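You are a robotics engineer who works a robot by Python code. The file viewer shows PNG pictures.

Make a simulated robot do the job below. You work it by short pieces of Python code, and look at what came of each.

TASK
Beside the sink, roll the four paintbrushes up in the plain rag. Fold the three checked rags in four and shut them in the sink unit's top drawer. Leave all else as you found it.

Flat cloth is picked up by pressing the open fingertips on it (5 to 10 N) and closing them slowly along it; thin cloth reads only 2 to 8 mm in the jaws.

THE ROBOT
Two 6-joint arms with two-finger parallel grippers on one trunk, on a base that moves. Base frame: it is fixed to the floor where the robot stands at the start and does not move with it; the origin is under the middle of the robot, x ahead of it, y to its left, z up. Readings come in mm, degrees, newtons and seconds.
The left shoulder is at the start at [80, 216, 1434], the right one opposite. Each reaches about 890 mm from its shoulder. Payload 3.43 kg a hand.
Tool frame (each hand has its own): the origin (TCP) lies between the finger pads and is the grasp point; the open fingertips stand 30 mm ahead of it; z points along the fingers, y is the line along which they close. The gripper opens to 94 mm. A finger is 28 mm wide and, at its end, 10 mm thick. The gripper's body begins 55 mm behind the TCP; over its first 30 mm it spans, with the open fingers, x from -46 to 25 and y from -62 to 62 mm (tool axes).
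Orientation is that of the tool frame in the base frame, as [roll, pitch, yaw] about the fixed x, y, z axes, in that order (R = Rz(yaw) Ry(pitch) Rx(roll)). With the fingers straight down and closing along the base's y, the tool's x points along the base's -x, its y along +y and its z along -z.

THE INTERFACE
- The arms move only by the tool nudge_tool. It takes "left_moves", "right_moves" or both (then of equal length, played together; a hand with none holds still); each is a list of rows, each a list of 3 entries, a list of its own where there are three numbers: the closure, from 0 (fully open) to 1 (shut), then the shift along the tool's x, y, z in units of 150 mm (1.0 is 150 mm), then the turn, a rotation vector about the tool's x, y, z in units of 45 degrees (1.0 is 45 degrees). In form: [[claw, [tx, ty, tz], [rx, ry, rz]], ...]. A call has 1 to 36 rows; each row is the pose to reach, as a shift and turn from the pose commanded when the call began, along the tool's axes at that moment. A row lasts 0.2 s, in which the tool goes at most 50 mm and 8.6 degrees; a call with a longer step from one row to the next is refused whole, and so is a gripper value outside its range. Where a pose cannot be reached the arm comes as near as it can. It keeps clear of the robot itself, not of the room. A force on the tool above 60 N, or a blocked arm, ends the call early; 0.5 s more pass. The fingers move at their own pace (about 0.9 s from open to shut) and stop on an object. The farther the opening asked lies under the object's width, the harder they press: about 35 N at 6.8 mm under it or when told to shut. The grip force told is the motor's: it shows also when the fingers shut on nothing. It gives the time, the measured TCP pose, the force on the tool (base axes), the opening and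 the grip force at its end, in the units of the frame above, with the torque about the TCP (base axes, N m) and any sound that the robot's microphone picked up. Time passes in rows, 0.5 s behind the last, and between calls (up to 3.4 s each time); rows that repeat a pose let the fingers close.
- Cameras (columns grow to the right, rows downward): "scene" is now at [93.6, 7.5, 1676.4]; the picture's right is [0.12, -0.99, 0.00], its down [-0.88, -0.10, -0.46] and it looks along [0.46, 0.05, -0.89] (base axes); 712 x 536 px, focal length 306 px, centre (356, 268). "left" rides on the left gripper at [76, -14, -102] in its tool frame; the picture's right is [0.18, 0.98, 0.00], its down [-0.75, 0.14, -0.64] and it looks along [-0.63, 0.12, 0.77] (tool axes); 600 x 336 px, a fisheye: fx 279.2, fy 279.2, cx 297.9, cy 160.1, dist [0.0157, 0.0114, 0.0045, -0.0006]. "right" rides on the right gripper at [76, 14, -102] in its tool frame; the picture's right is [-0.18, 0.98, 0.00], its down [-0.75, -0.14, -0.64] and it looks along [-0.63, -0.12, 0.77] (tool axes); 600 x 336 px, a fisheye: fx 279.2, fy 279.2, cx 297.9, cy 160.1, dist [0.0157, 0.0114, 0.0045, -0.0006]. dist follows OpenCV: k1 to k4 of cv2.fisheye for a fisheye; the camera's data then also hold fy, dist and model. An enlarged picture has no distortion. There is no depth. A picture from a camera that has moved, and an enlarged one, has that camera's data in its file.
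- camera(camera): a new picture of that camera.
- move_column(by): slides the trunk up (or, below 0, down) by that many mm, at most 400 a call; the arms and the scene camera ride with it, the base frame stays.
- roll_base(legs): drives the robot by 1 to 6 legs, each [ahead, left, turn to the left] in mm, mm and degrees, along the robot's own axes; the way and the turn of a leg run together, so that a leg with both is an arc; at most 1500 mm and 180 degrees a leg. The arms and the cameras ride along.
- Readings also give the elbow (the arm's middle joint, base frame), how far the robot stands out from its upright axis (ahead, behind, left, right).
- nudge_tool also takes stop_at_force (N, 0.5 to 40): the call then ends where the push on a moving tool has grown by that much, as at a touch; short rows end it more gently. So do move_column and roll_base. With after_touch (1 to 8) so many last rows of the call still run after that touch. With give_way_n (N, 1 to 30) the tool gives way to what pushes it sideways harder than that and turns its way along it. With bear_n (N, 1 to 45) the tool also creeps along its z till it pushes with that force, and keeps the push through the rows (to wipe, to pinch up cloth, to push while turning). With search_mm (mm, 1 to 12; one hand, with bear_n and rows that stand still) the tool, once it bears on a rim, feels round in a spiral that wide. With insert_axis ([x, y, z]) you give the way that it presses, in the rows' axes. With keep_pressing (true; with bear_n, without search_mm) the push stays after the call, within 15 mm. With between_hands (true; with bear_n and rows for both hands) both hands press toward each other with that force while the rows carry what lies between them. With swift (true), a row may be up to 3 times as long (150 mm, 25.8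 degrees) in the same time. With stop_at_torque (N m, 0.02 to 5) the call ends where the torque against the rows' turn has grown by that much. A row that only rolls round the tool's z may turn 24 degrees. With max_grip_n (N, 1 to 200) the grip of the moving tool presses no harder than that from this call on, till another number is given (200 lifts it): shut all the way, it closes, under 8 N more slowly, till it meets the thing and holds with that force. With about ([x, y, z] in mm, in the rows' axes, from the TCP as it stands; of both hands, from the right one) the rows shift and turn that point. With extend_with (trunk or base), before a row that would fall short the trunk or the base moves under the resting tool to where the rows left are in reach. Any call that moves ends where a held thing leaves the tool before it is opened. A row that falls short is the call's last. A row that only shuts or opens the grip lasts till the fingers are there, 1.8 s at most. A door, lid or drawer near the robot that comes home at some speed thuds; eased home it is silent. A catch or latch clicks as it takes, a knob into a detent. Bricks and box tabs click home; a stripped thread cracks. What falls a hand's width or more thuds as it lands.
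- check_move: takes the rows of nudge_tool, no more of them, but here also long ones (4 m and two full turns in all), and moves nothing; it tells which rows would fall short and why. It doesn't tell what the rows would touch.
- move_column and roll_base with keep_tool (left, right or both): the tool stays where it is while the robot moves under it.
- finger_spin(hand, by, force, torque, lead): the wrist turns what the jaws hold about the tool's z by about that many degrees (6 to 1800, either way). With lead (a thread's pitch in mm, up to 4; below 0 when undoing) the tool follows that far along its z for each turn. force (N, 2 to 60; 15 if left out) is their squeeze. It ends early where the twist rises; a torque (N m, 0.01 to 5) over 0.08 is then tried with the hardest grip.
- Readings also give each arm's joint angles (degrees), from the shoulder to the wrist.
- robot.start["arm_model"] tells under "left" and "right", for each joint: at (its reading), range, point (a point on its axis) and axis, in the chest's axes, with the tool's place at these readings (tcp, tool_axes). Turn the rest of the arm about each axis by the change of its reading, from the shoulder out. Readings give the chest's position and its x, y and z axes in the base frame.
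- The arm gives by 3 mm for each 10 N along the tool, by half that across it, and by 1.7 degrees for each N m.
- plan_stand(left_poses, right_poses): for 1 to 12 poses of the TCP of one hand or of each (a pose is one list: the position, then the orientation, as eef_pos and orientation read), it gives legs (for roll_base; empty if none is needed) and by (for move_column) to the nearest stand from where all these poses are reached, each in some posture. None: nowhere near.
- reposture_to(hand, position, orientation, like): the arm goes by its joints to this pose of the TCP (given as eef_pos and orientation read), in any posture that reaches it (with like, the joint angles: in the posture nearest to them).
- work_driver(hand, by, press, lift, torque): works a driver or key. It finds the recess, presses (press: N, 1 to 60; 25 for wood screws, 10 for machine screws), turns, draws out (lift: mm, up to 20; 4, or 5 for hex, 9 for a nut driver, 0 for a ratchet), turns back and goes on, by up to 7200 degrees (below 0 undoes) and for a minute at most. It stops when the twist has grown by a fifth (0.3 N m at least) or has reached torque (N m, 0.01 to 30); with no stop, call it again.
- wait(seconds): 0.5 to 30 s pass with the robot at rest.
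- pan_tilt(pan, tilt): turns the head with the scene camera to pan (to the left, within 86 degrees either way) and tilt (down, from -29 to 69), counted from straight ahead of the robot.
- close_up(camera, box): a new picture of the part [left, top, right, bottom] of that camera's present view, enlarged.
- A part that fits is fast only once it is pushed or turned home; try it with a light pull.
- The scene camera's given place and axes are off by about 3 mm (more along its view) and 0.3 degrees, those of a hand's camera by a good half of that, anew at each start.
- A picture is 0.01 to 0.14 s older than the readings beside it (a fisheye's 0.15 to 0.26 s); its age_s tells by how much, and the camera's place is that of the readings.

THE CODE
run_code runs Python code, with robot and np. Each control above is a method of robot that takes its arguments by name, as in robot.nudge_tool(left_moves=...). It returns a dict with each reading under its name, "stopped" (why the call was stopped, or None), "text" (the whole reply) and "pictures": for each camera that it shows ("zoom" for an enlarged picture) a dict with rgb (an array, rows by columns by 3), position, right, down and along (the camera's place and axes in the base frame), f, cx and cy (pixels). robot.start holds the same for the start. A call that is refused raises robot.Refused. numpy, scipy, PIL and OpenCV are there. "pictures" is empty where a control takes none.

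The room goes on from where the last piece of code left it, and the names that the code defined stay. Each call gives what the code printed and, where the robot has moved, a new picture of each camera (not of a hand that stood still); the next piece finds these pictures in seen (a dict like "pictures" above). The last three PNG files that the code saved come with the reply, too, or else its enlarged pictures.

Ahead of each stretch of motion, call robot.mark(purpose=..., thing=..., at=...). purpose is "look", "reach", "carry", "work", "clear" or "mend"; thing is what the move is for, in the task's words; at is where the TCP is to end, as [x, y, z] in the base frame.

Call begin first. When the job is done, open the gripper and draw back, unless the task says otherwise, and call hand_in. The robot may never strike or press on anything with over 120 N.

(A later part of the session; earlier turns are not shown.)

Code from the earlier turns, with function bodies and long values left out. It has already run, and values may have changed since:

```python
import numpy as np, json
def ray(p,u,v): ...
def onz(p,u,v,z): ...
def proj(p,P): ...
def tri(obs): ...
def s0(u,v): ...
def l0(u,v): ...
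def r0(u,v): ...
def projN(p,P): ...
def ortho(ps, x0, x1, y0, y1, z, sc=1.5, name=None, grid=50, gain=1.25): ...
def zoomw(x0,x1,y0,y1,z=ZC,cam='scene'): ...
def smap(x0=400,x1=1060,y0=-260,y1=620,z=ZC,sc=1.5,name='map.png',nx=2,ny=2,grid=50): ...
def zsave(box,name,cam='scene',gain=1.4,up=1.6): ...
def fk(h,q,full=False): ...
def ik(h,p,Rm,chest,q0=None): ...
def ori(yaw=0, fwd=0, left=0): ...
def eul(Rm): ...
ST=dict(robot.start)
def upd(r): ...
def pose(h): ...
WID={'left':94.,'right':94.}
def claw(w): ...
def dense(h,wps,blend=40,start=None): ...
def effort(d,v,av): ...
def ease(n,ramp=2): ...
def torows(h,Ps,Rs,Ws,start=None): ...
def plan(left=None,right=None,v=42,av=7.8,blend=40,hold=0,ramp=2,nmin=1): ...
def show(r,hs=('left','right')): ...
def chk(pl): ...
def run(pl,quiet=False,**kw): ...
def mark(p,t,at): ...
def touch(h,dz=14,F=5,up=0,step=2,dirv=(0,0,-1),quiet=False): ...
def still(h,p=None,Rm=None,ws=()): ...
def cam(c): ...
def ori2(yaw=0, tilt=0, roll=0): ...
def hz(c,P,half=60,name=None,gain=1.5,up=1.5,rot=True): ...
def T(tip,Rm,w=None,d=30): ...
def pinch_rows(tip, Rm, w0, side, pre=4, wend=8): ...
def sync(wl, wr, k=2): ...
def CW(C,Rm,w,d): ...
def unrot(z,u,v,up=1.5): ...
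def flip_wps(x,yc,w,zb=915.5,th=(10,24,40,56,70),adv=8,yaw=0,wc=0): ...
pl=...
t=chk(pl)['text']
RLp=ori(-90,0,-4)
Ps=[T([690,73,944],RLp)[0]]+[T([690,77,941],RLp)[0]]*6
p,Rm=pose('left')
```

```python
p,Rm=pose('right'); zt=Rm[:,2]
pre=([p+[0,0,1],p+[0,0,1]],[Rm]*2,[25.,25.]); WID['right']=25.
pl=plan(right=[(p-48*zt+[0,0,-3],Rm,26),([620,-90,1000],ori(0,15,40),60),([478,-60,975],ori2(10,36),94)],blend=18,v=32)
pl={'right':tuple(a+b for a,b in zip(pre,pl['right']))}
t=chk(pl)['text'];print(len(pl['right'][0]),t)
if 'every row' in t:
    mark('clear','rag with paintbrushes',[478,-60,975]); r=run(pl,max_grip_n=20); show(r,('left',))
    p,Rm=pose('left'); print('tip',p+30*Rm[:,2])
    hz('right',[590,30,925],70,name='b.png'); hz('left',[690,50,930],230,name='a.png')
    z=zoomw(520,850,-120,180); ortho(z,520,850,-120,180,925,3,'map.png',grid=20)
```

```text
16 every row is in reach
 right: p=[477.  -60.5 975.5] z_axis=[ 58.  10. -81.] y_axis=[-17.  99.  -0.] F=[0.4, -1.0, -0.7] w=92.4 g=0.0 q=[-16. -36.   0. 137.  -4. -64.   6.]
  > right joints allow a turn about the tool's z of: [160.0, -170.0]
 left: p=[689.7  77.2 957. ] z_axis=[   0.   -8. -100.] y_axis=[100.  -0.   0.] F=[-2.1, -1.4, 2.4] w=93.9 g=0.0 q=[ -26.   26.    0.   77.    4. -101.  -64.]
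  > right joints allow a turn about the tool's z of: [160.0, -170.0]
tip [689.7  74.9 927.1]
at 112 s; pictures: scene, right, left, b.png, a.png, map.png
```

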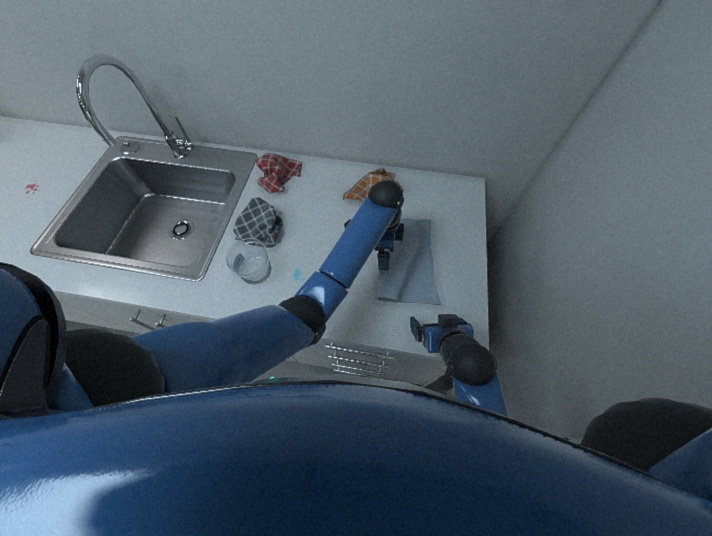

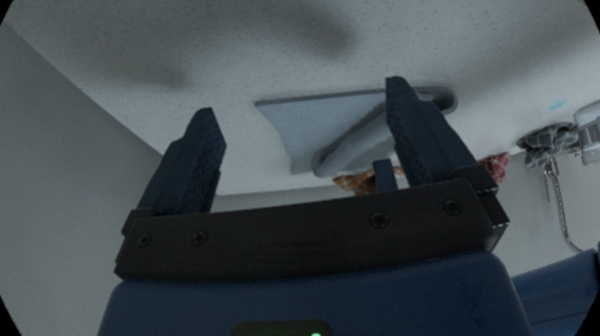

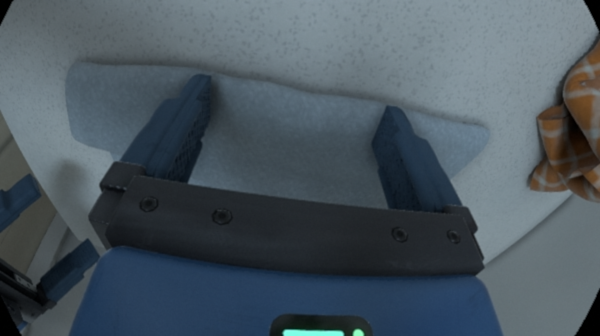

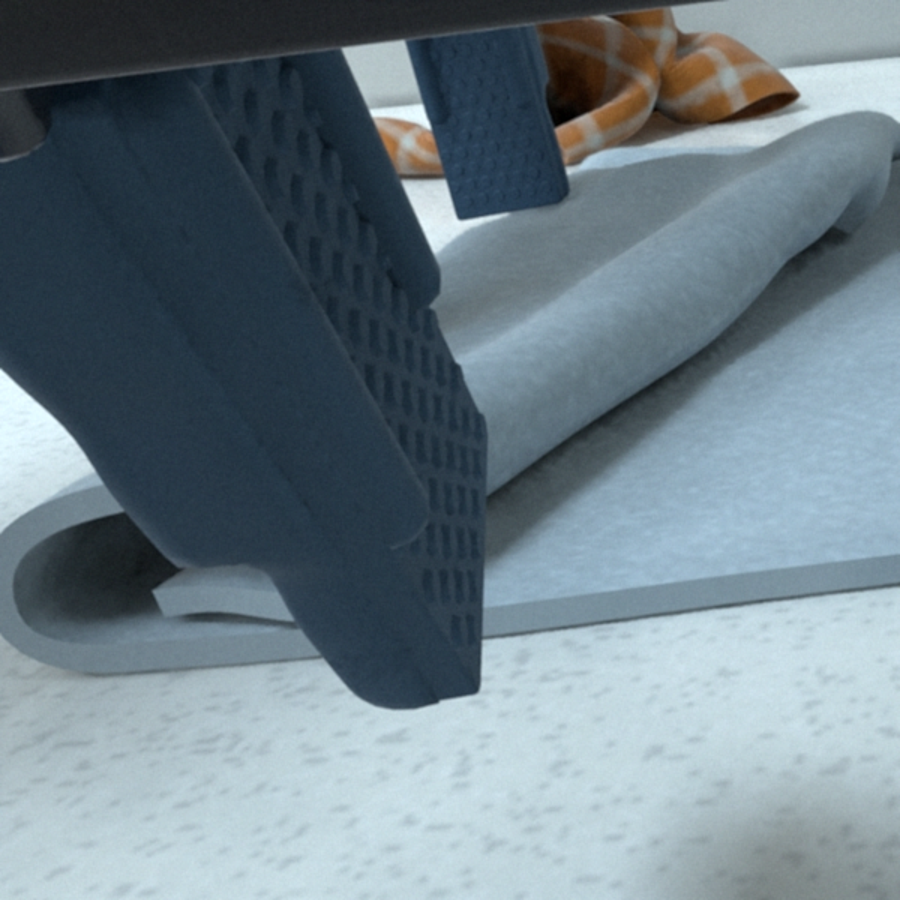

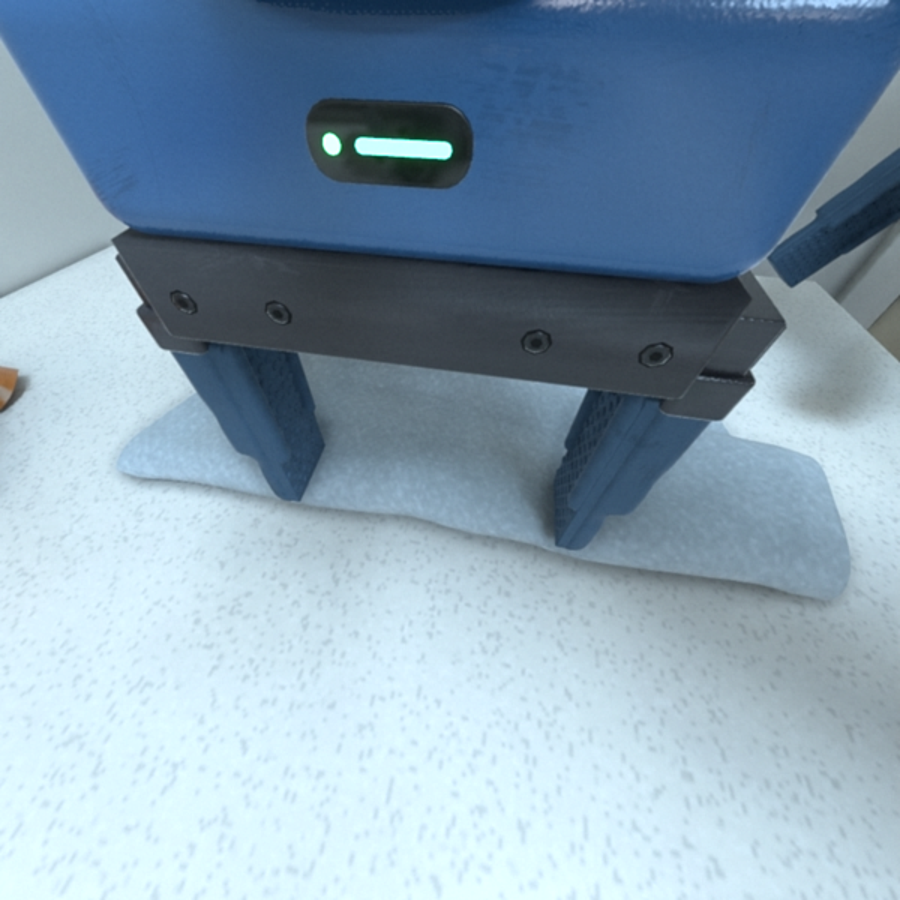

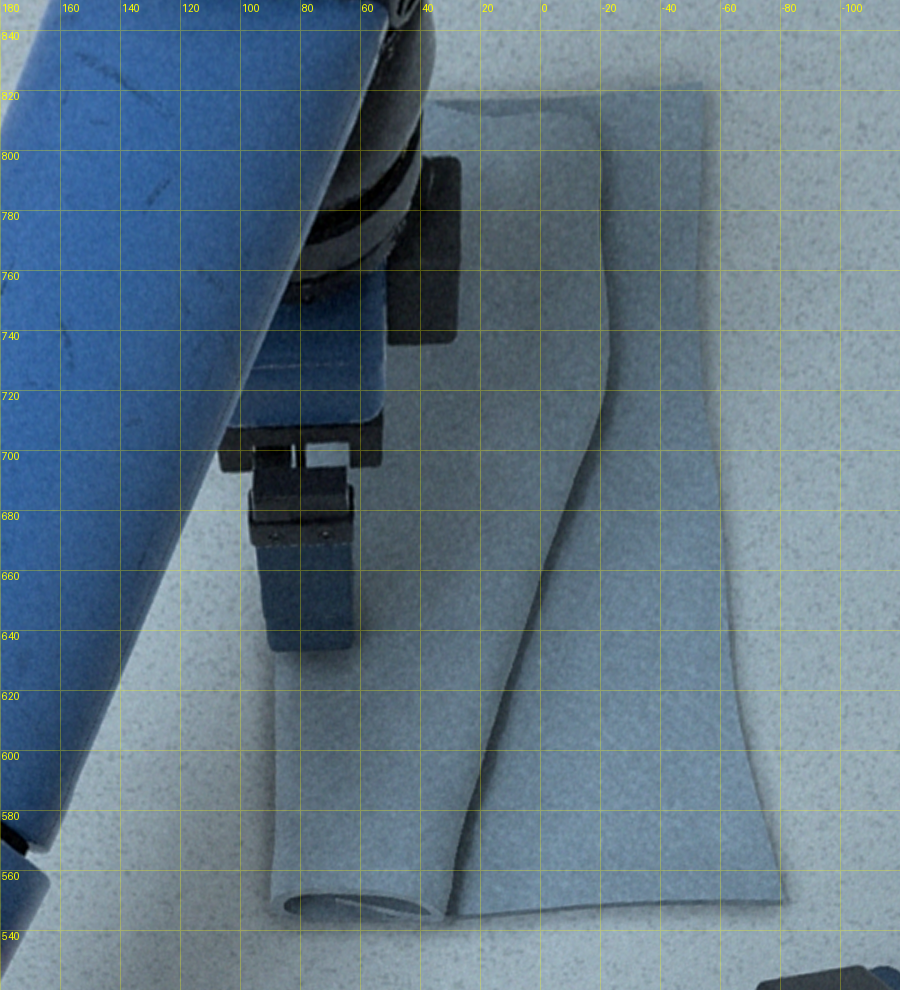

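```python
RLp=ori(-90,1,0)
mark('mend','rag with paintbrushes',T([690,34,927],RLp)[0])
pl=plan(left=[T([690,75,944],RLp,94),T([690,34,944],RLp,94),T([690,34,934],RLp,94)],blend=8,v=20)
run(pl)
Ps=[T([690,34,z],RLp)[0] for z in np.arange(932,925.9,-1.5)]
r=run({'left':(Ps,[RLp]*len(Ps),[94.]*len(Ps))},stop_at_force=8)
p,Rm=pose('left'); print('tip',p+30*Rm[:,2])
hz('right',[640,30,925],70,name='b.png'); hz('left',[690,50,925],230,name='a.png')
z=zoomw(520,850,-120,180); ortho(z,520,850,-120,180,925,3,'map.png',grid=20);
```

```text
left: p=[689.4  33.6 961.3] z_axis=[   1.    1. -100.] y_axis=[100.   1.   1.] F=[0.6, -1.1, 0.6] w=93.9 g=0.0 q=[ -32.   31.    0.   70.   -1. -101.  -58.]
  > left joints allow a turn about the tool's z of: [110.0, -230.0]
 left: p=[689.2  33.9 957.8] z_axis=[   2.   -0. -100.] y_axis=[100.  -0.   2.] F=[-0.7, -0.7, 4.7] w=93.9 g=0.0 q=[ -32.   30.    0.   70.   -0. -100.  -59.]
  > left joints allow a turn about the tool's z of: [110.0, -230.0]
tip [689.8  33.8 927.8]
at 116 s; pictures: scene, left, b.png, a.png, map.png
```

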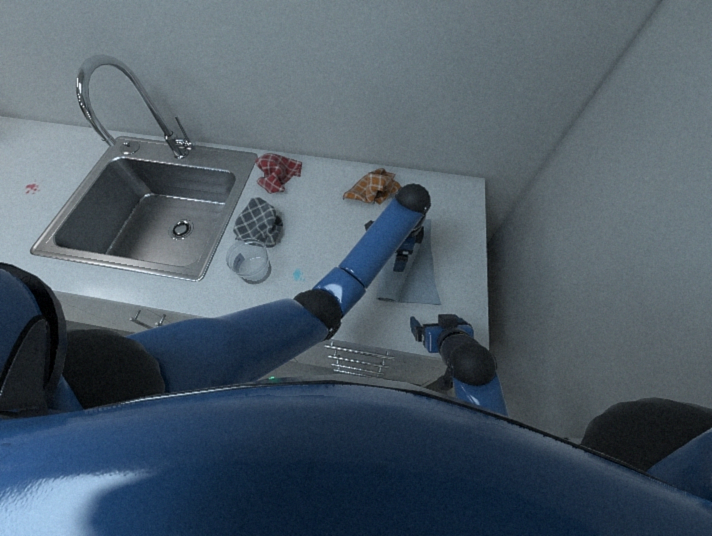

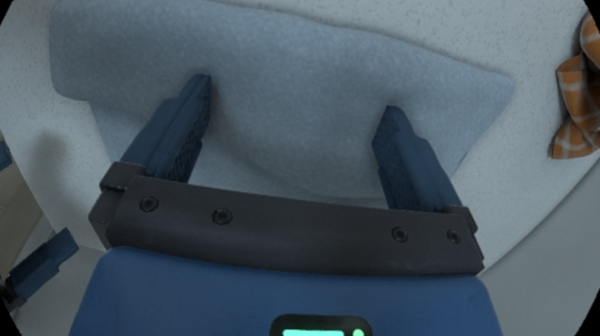

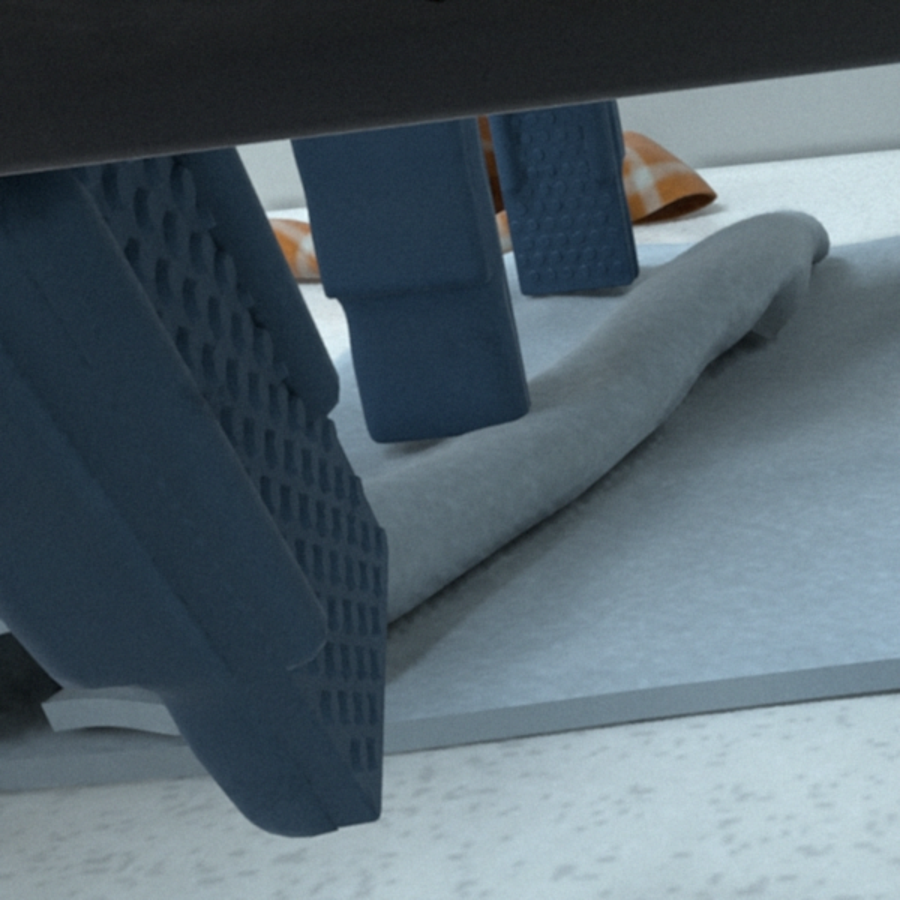

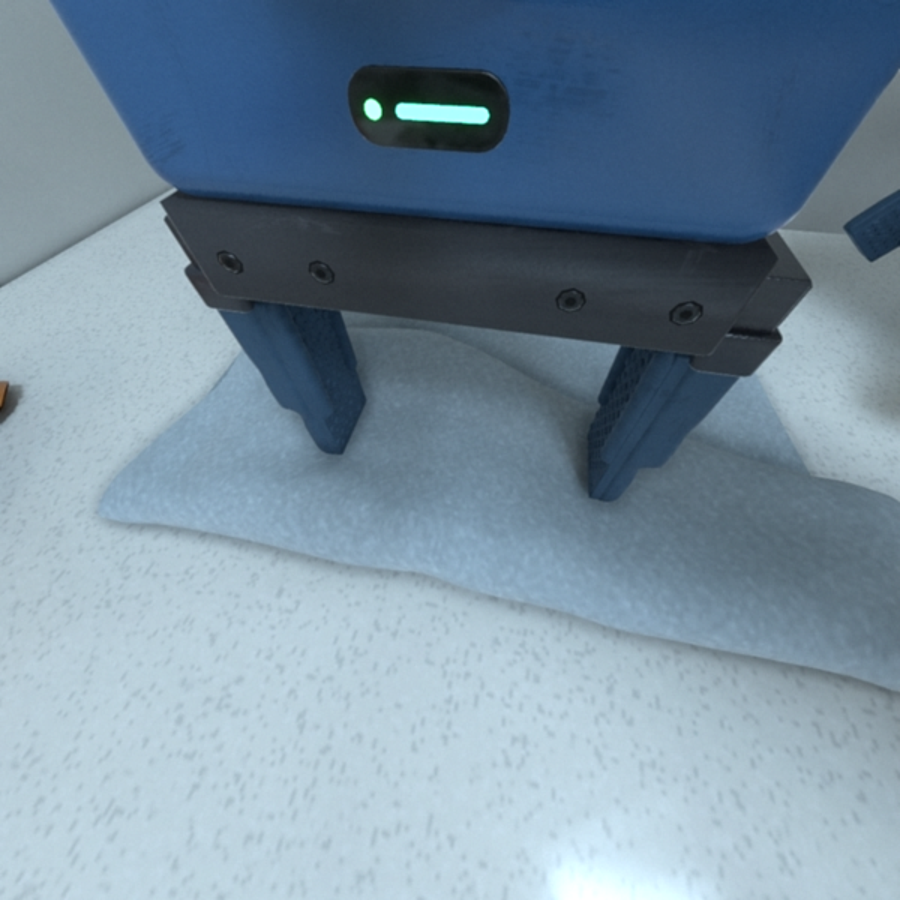

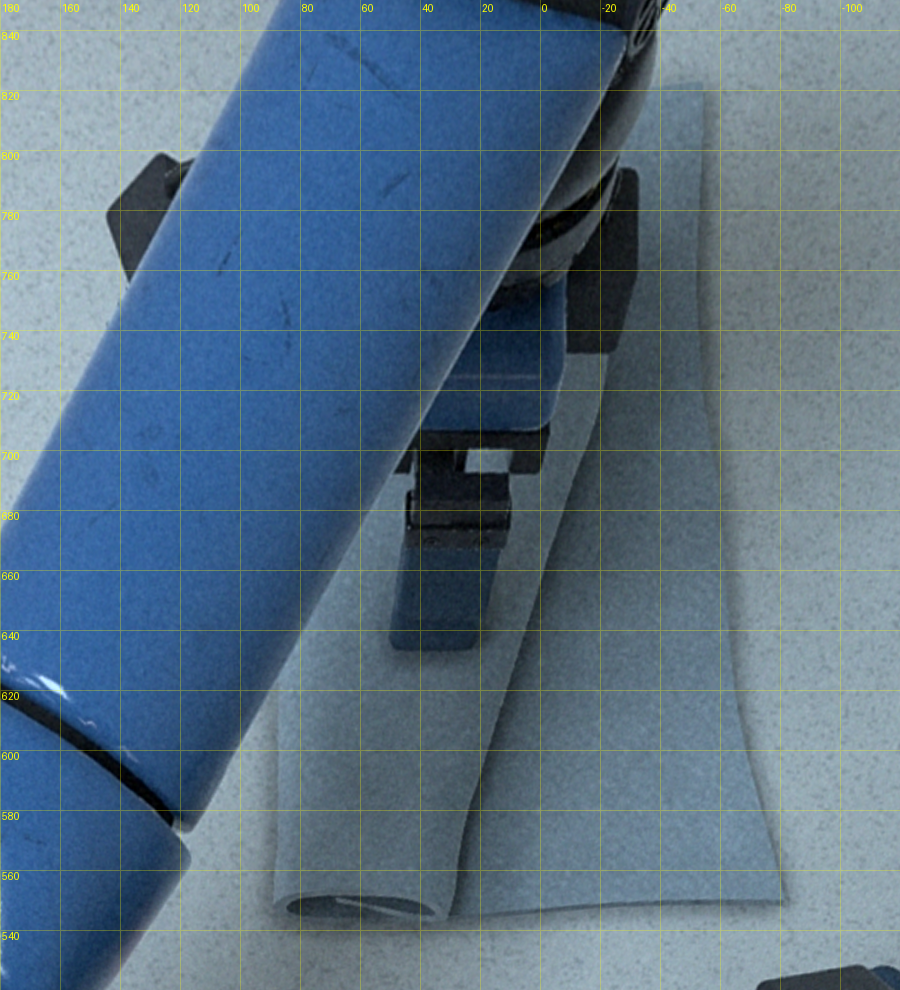

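```python
p,Rm=pose('left')
mark('mend','rag with paintbrushes',p+[0,60,0])
run(plan(left=[(p+[0,60,0],Rm,94)],v=8))
p,Rm=pose('left'); print('tip',p+30*Rm[:,2])
hz('right',[640,50,925],80,name='b.png'); hz('left',[690,80,925],230,name='a.png')
z=zoomw(520,850,-120,180); ortho(z,520,850,-120,180,920,3,'map.png',grid=20);
```

```text
left: p=[690.   94.9 957.7] z_axis=[   2.   -1. -100.] y_axis=[100.  -0.   2.] F=[1.0, -2.2, 4.2] w=93.9 g=0.0 q=[ -26.   25.    0.   79.   -0. -103.  -65.]
  > left joints allow a turn about the tool's z of: [100.0, -230.0]
tip [690.7  94.7 927.7]
at 118 s; pictures: scene, left, b.png, a.png, map.png
```

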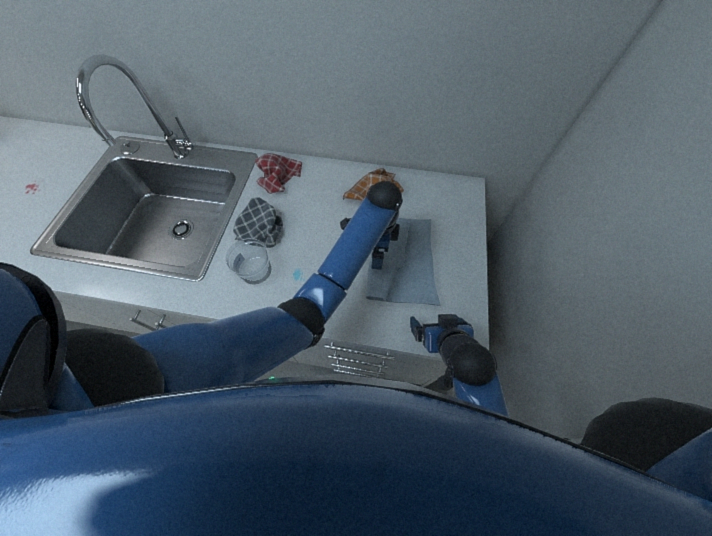

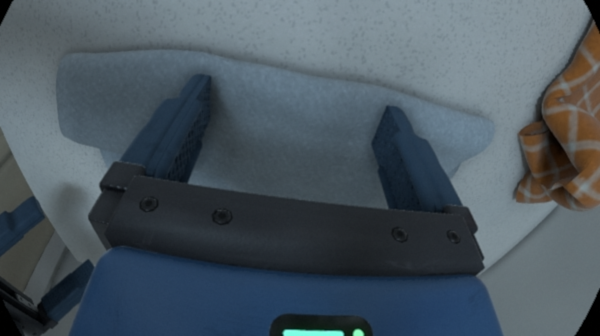

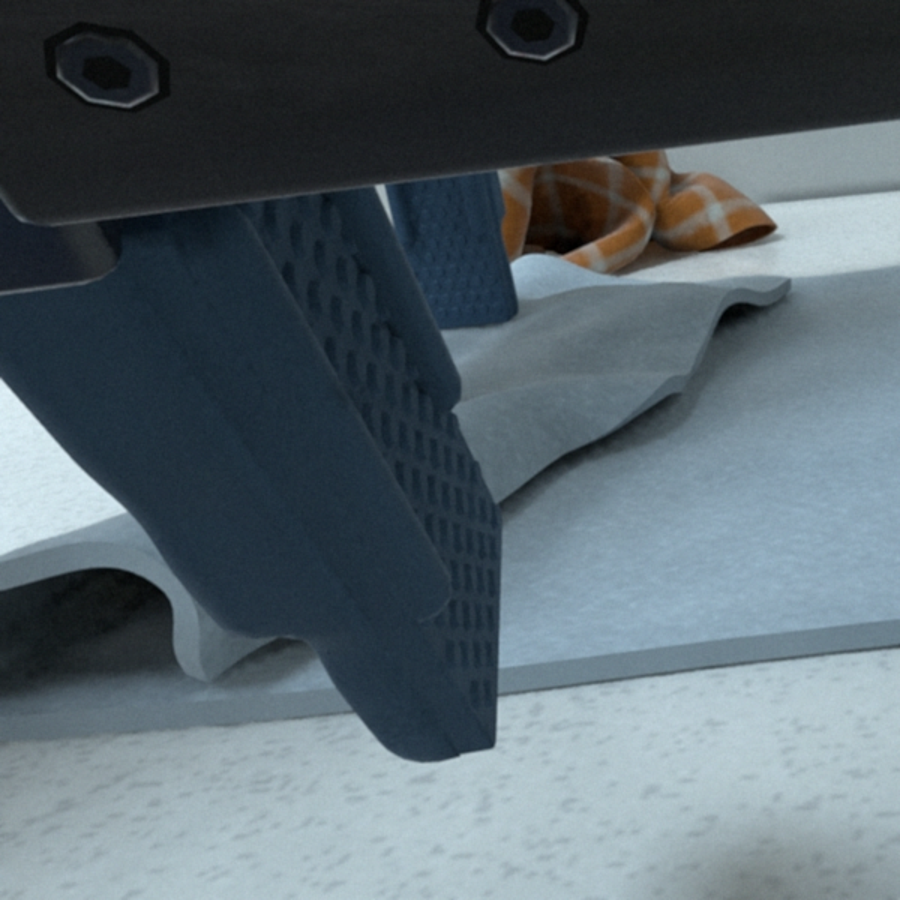

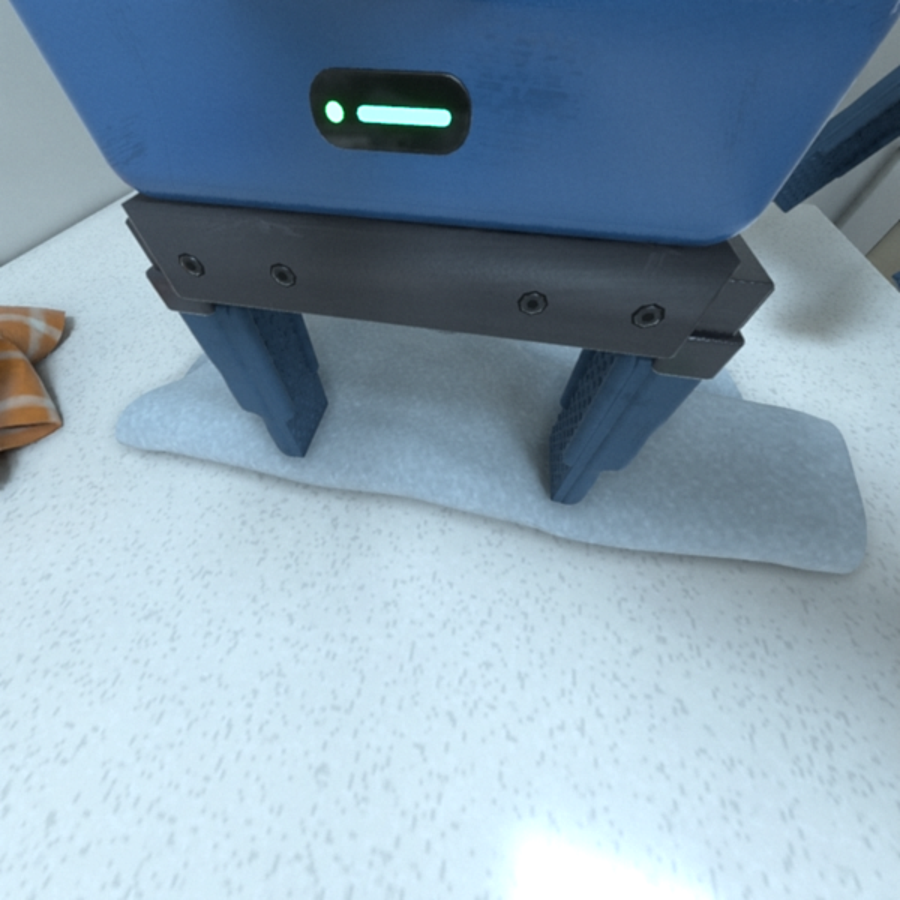

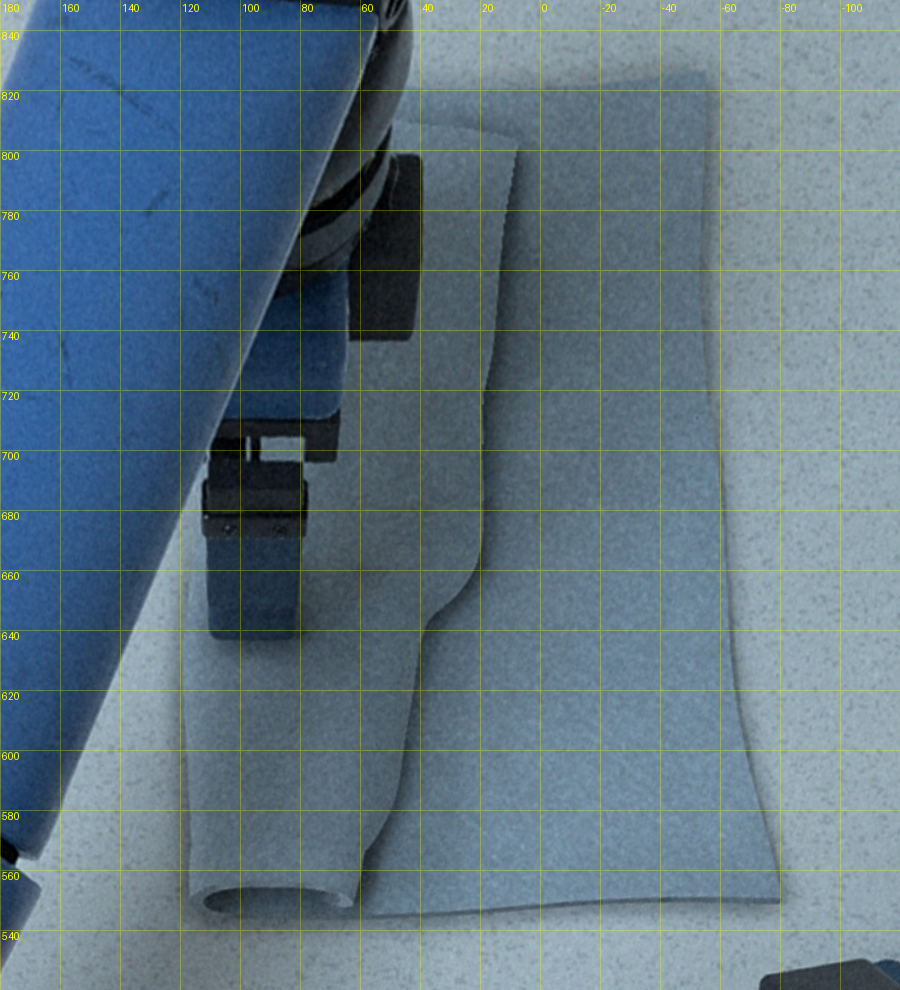

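```python
pL=cam('left'); ortho(pL,520,850,0,180,918,3,'mL.png',grid=20,gain=1.5);
```

```text
at 118 s; pictures: mL.png
```

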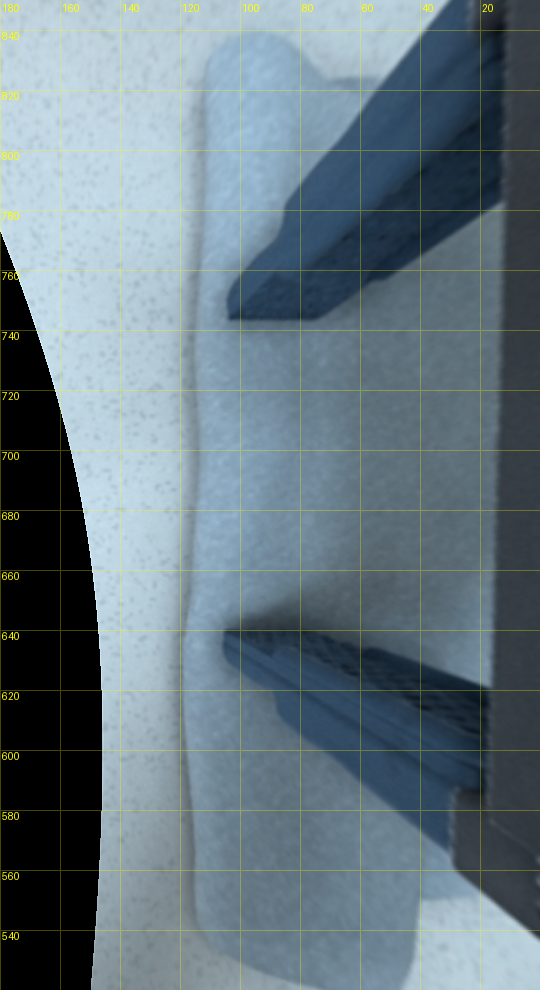

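```python
p,Rm=pose('left')
R0=ori(-93,1,0); R1=ori(-80,1,0)
mark('mend','rag with paintbrushes',T([690,138,927],R1)[0])
pl=plan(left=[T([690,95,941],RLp,94),T([690,67,941],R0,94),T([690,67,928],R0,94)],blend=8,v=18)
run(pl)
p,Rm=pose('left'); print('tip',p+30*Rm[:,2])
if 1.5<ST['left_force'][2]<14:
    run(plan(left=[(p+[0,70,0],R1,94)],v=9))
hz('right',[660,70,925],80,name='b.png'); pL=cam('left'); ortho(pL,520,850,20,220,918,3,'mL.png',grid=20,gain=1.5);
z=zoomw(520,850,-120,180); ortho(z,520,850,-120,180,920,3,'map.png',grid=20);
```

```text
left: p=[689.   66.3 957.9] z_axis=[   1.    0. -100.] y_axis=[100.  -5.   1.] F=[-0.2, -0.5, 3.7] w=93.9 g=0.1 q=[ -29.   28.    0.   74.   -0. -102.  -64.]
  > left joints allow a turn about the tool's z of: [100.0, -230.0]
tip [689.4  66.3 927.9]
 left: p=[689.  136.  957.5] z_axis=[   2.   -0. -100.] y_axis=[98. 17.  2.] F=[0.2, -2.1, 3.2] w=93.9 g=0.0 q=[ -21.   22.    0.   83.   -0. -104.  -59.]
  > left joints allow a turn about the tool's z of: [110.0, -230.0]
at 122 s; pictures: scene, left, b.png, mL.png, map.png
```

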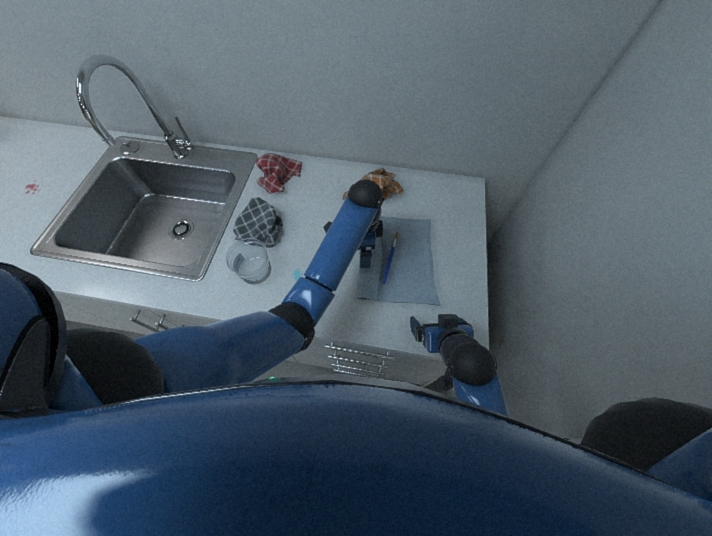

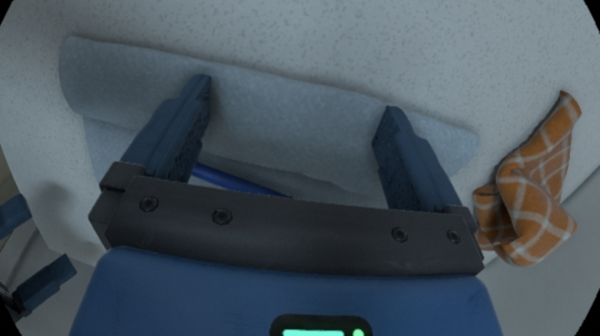

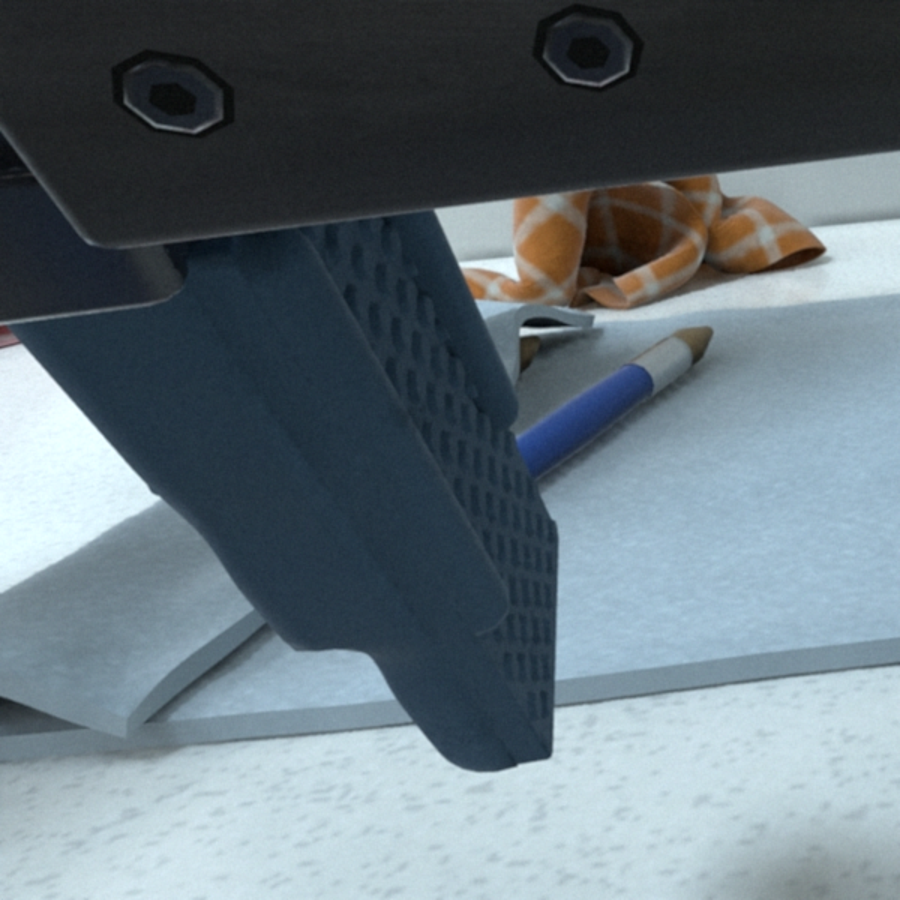

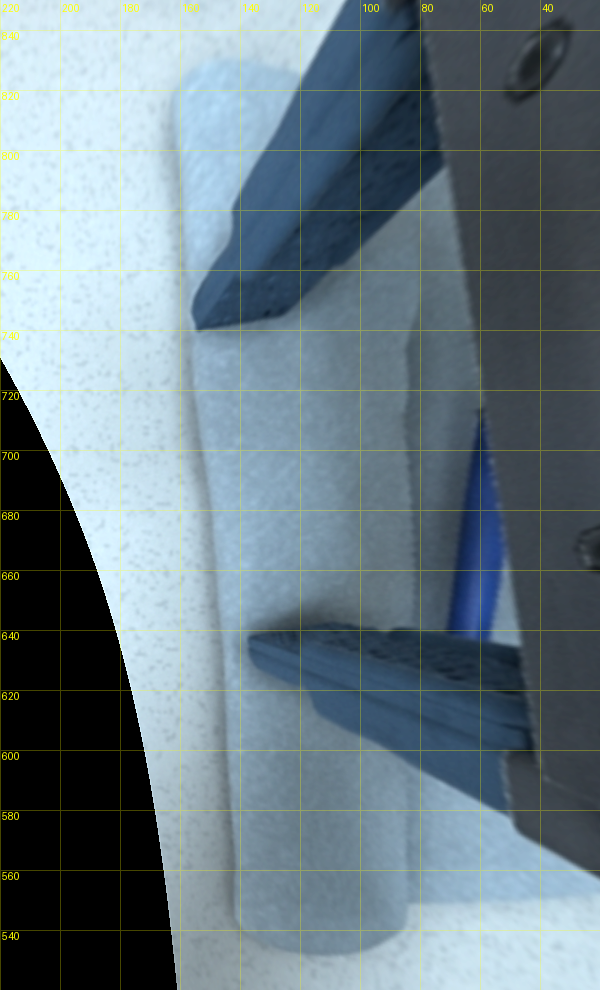

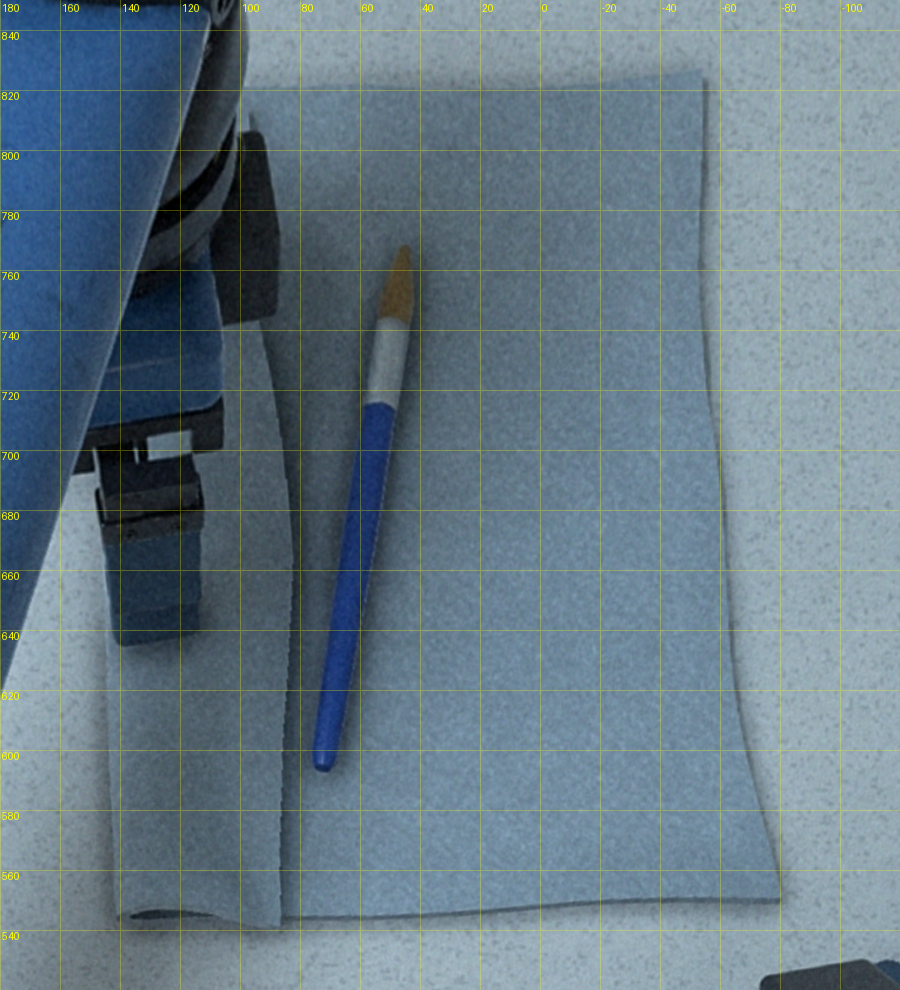

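```python
p,Rm=pose('left')
mark('mend','blue paintbrush',T([683,30,915.5],ori(-99))[0])
run(plan(left=[(p+[0,24,0],ori(-82,1,0),94)],v=9))
RB=ori(-98.5,0,0)
pl=plan(left=[T([689,160,952],ori(-82,1),94),T([683,30,950],RB,94),T([683,30,930],RB,94)],blend=15,v=35)
t=chk(pl)['text'];print(t)
if 'every row' in t: run(pl)
hz('right',[660,90,925],80,name='b.png'); pL=cam('left'); ortho(pL,520,850,-20,220,918,3,'mL.png',grid=20,gain=1.5);
z=zoomw(520,850,-120,200); ortho(z,520,850,-120,200,924,3,'map.png',grid=20);
```

```text
left: p=[689.6 160.3 957.2] z_axis=[   1.    0. -100.] y_axis=[99. 14.  1.] F=[0.2, -1.0, 2.9] w=93.9 g=0.1 q=[ -19.   22.    0.   84.   -0. -105.  -63.]
  > left joints allow a turn about the tool's z of: [100.0, -230.0]
every row is in reach
 left: p=[682.1  30.6 958.4] z_axis=[  -0.    0. -100.] y_axis=[ 99. -15.  -0.] F=[0.7, -0.2, -0.3] w=93.9 g=0.1 q=[ -32.   30.    0.   70.    0. -101.  -67.]
  > left joints allow a turn about the tool's z of: [100.0, -230.0]
at 125 s; pictures: scene, left, b.png, mL.png, map.png
```

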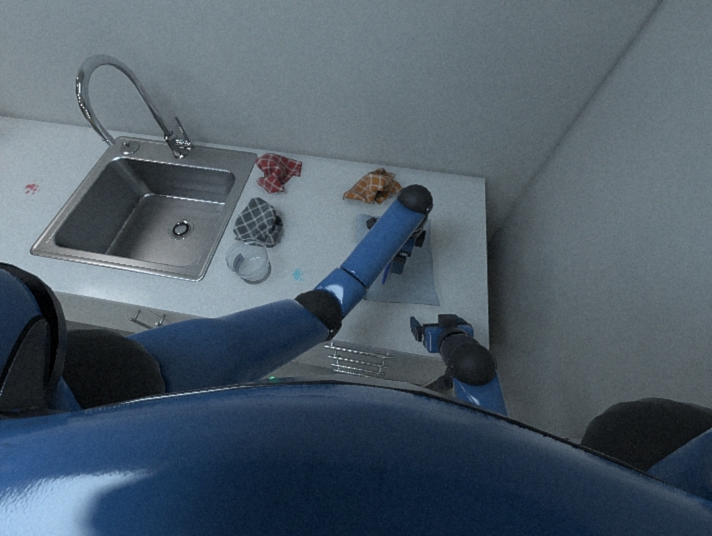

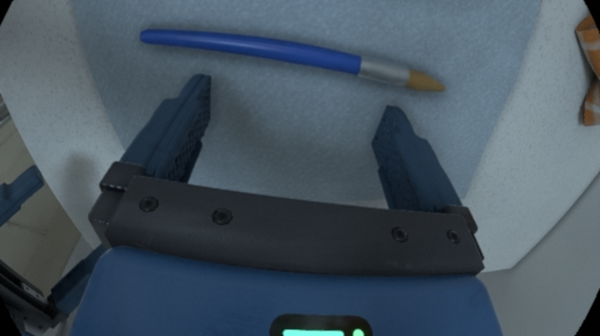

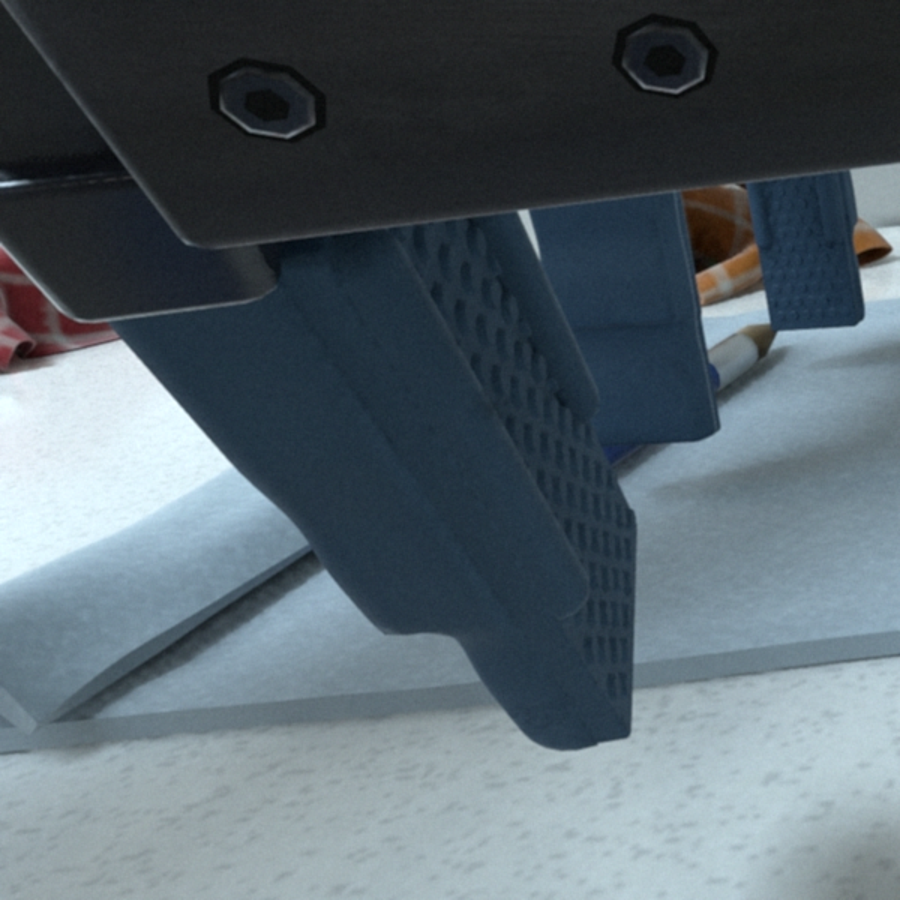

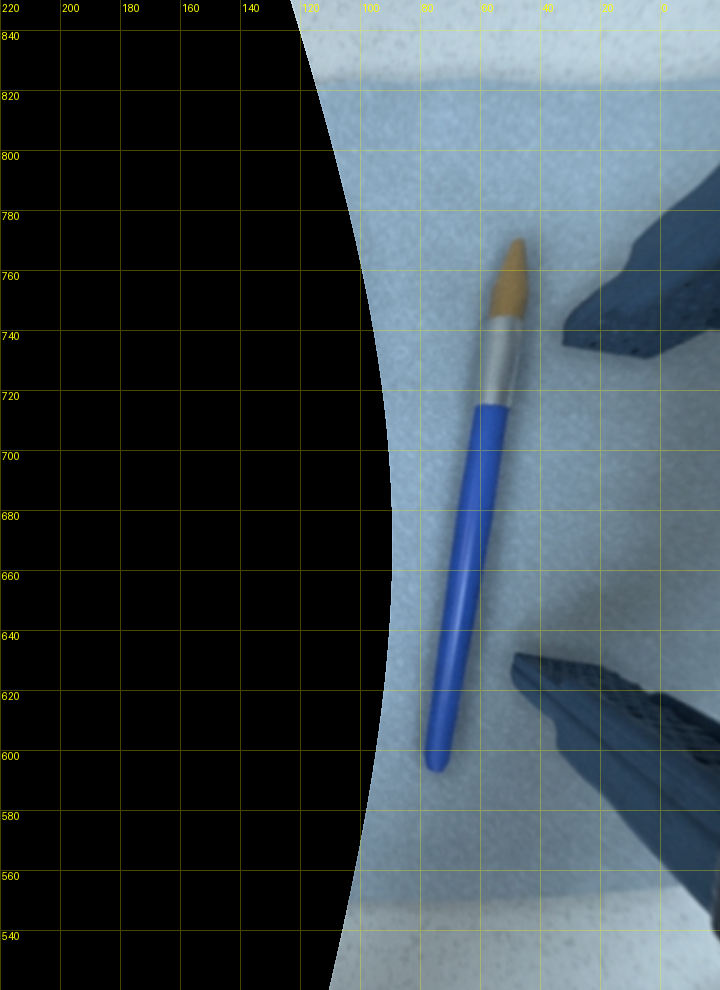

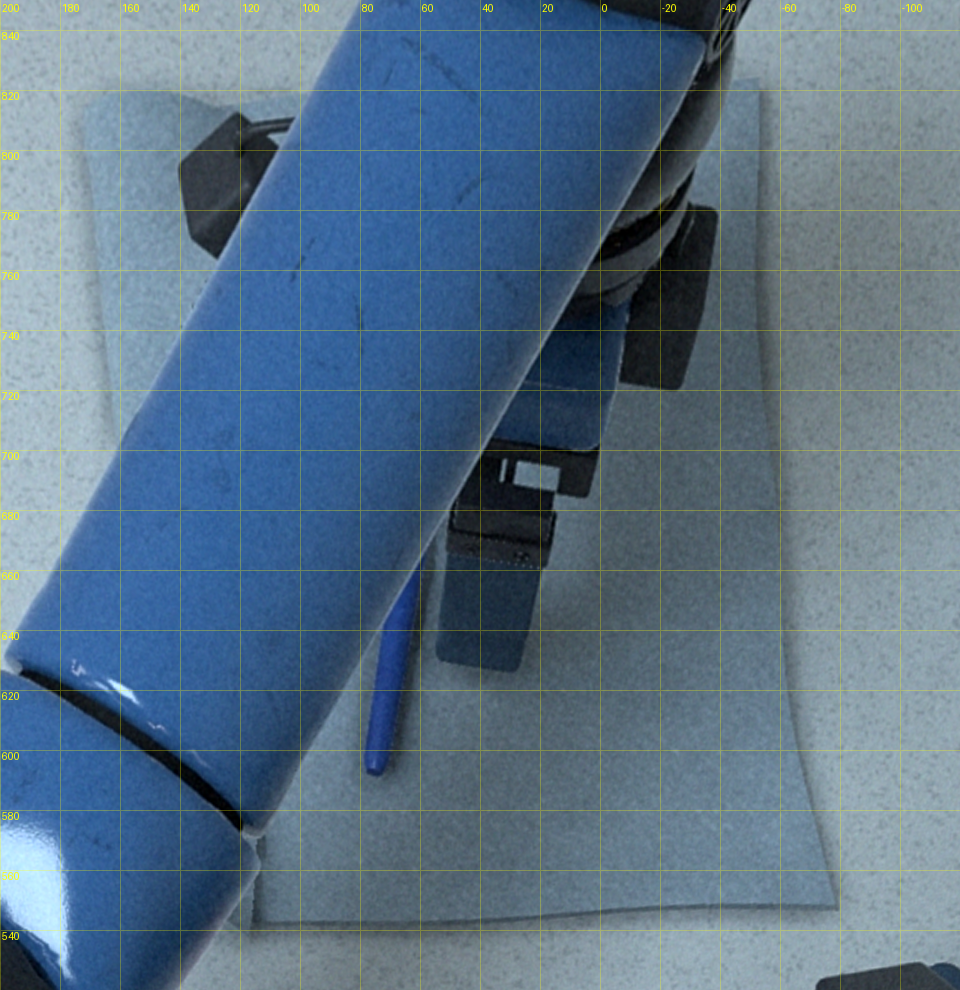

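```python
RB2=ori(-87,0,0)
mark('mend','blue paintbrush',T([683,77,916],RB2)[0])
run(plan(left=[T([683,33,916],RB,94),T([683,77,916],RB2,94)],blend=4,v=9))
hz('right',[660,100,922],60,name='b.png'); hz('left',[683,105,920],230,name='a.png'); pL=cam('left'); ortho(pL,520,850,20,220,922,3,'mL.png',grid=20,gain=1.5);
```

```text
left: p=[682.6  76.9 946.4] z_axis=[   1.   -0. -100.] y_axis=[100.   5.   1.] F=[0.2, -1.3, -1.4] w=93.9 g=0.0 q=[ -28.   26.    0.   76.   -0. -101.  -59.]
  > left joints allow a turn about the tool's z of: [110.0, -230.0]
at 128 s; pictures: scene, left, b.png, a.png, mL.png
```

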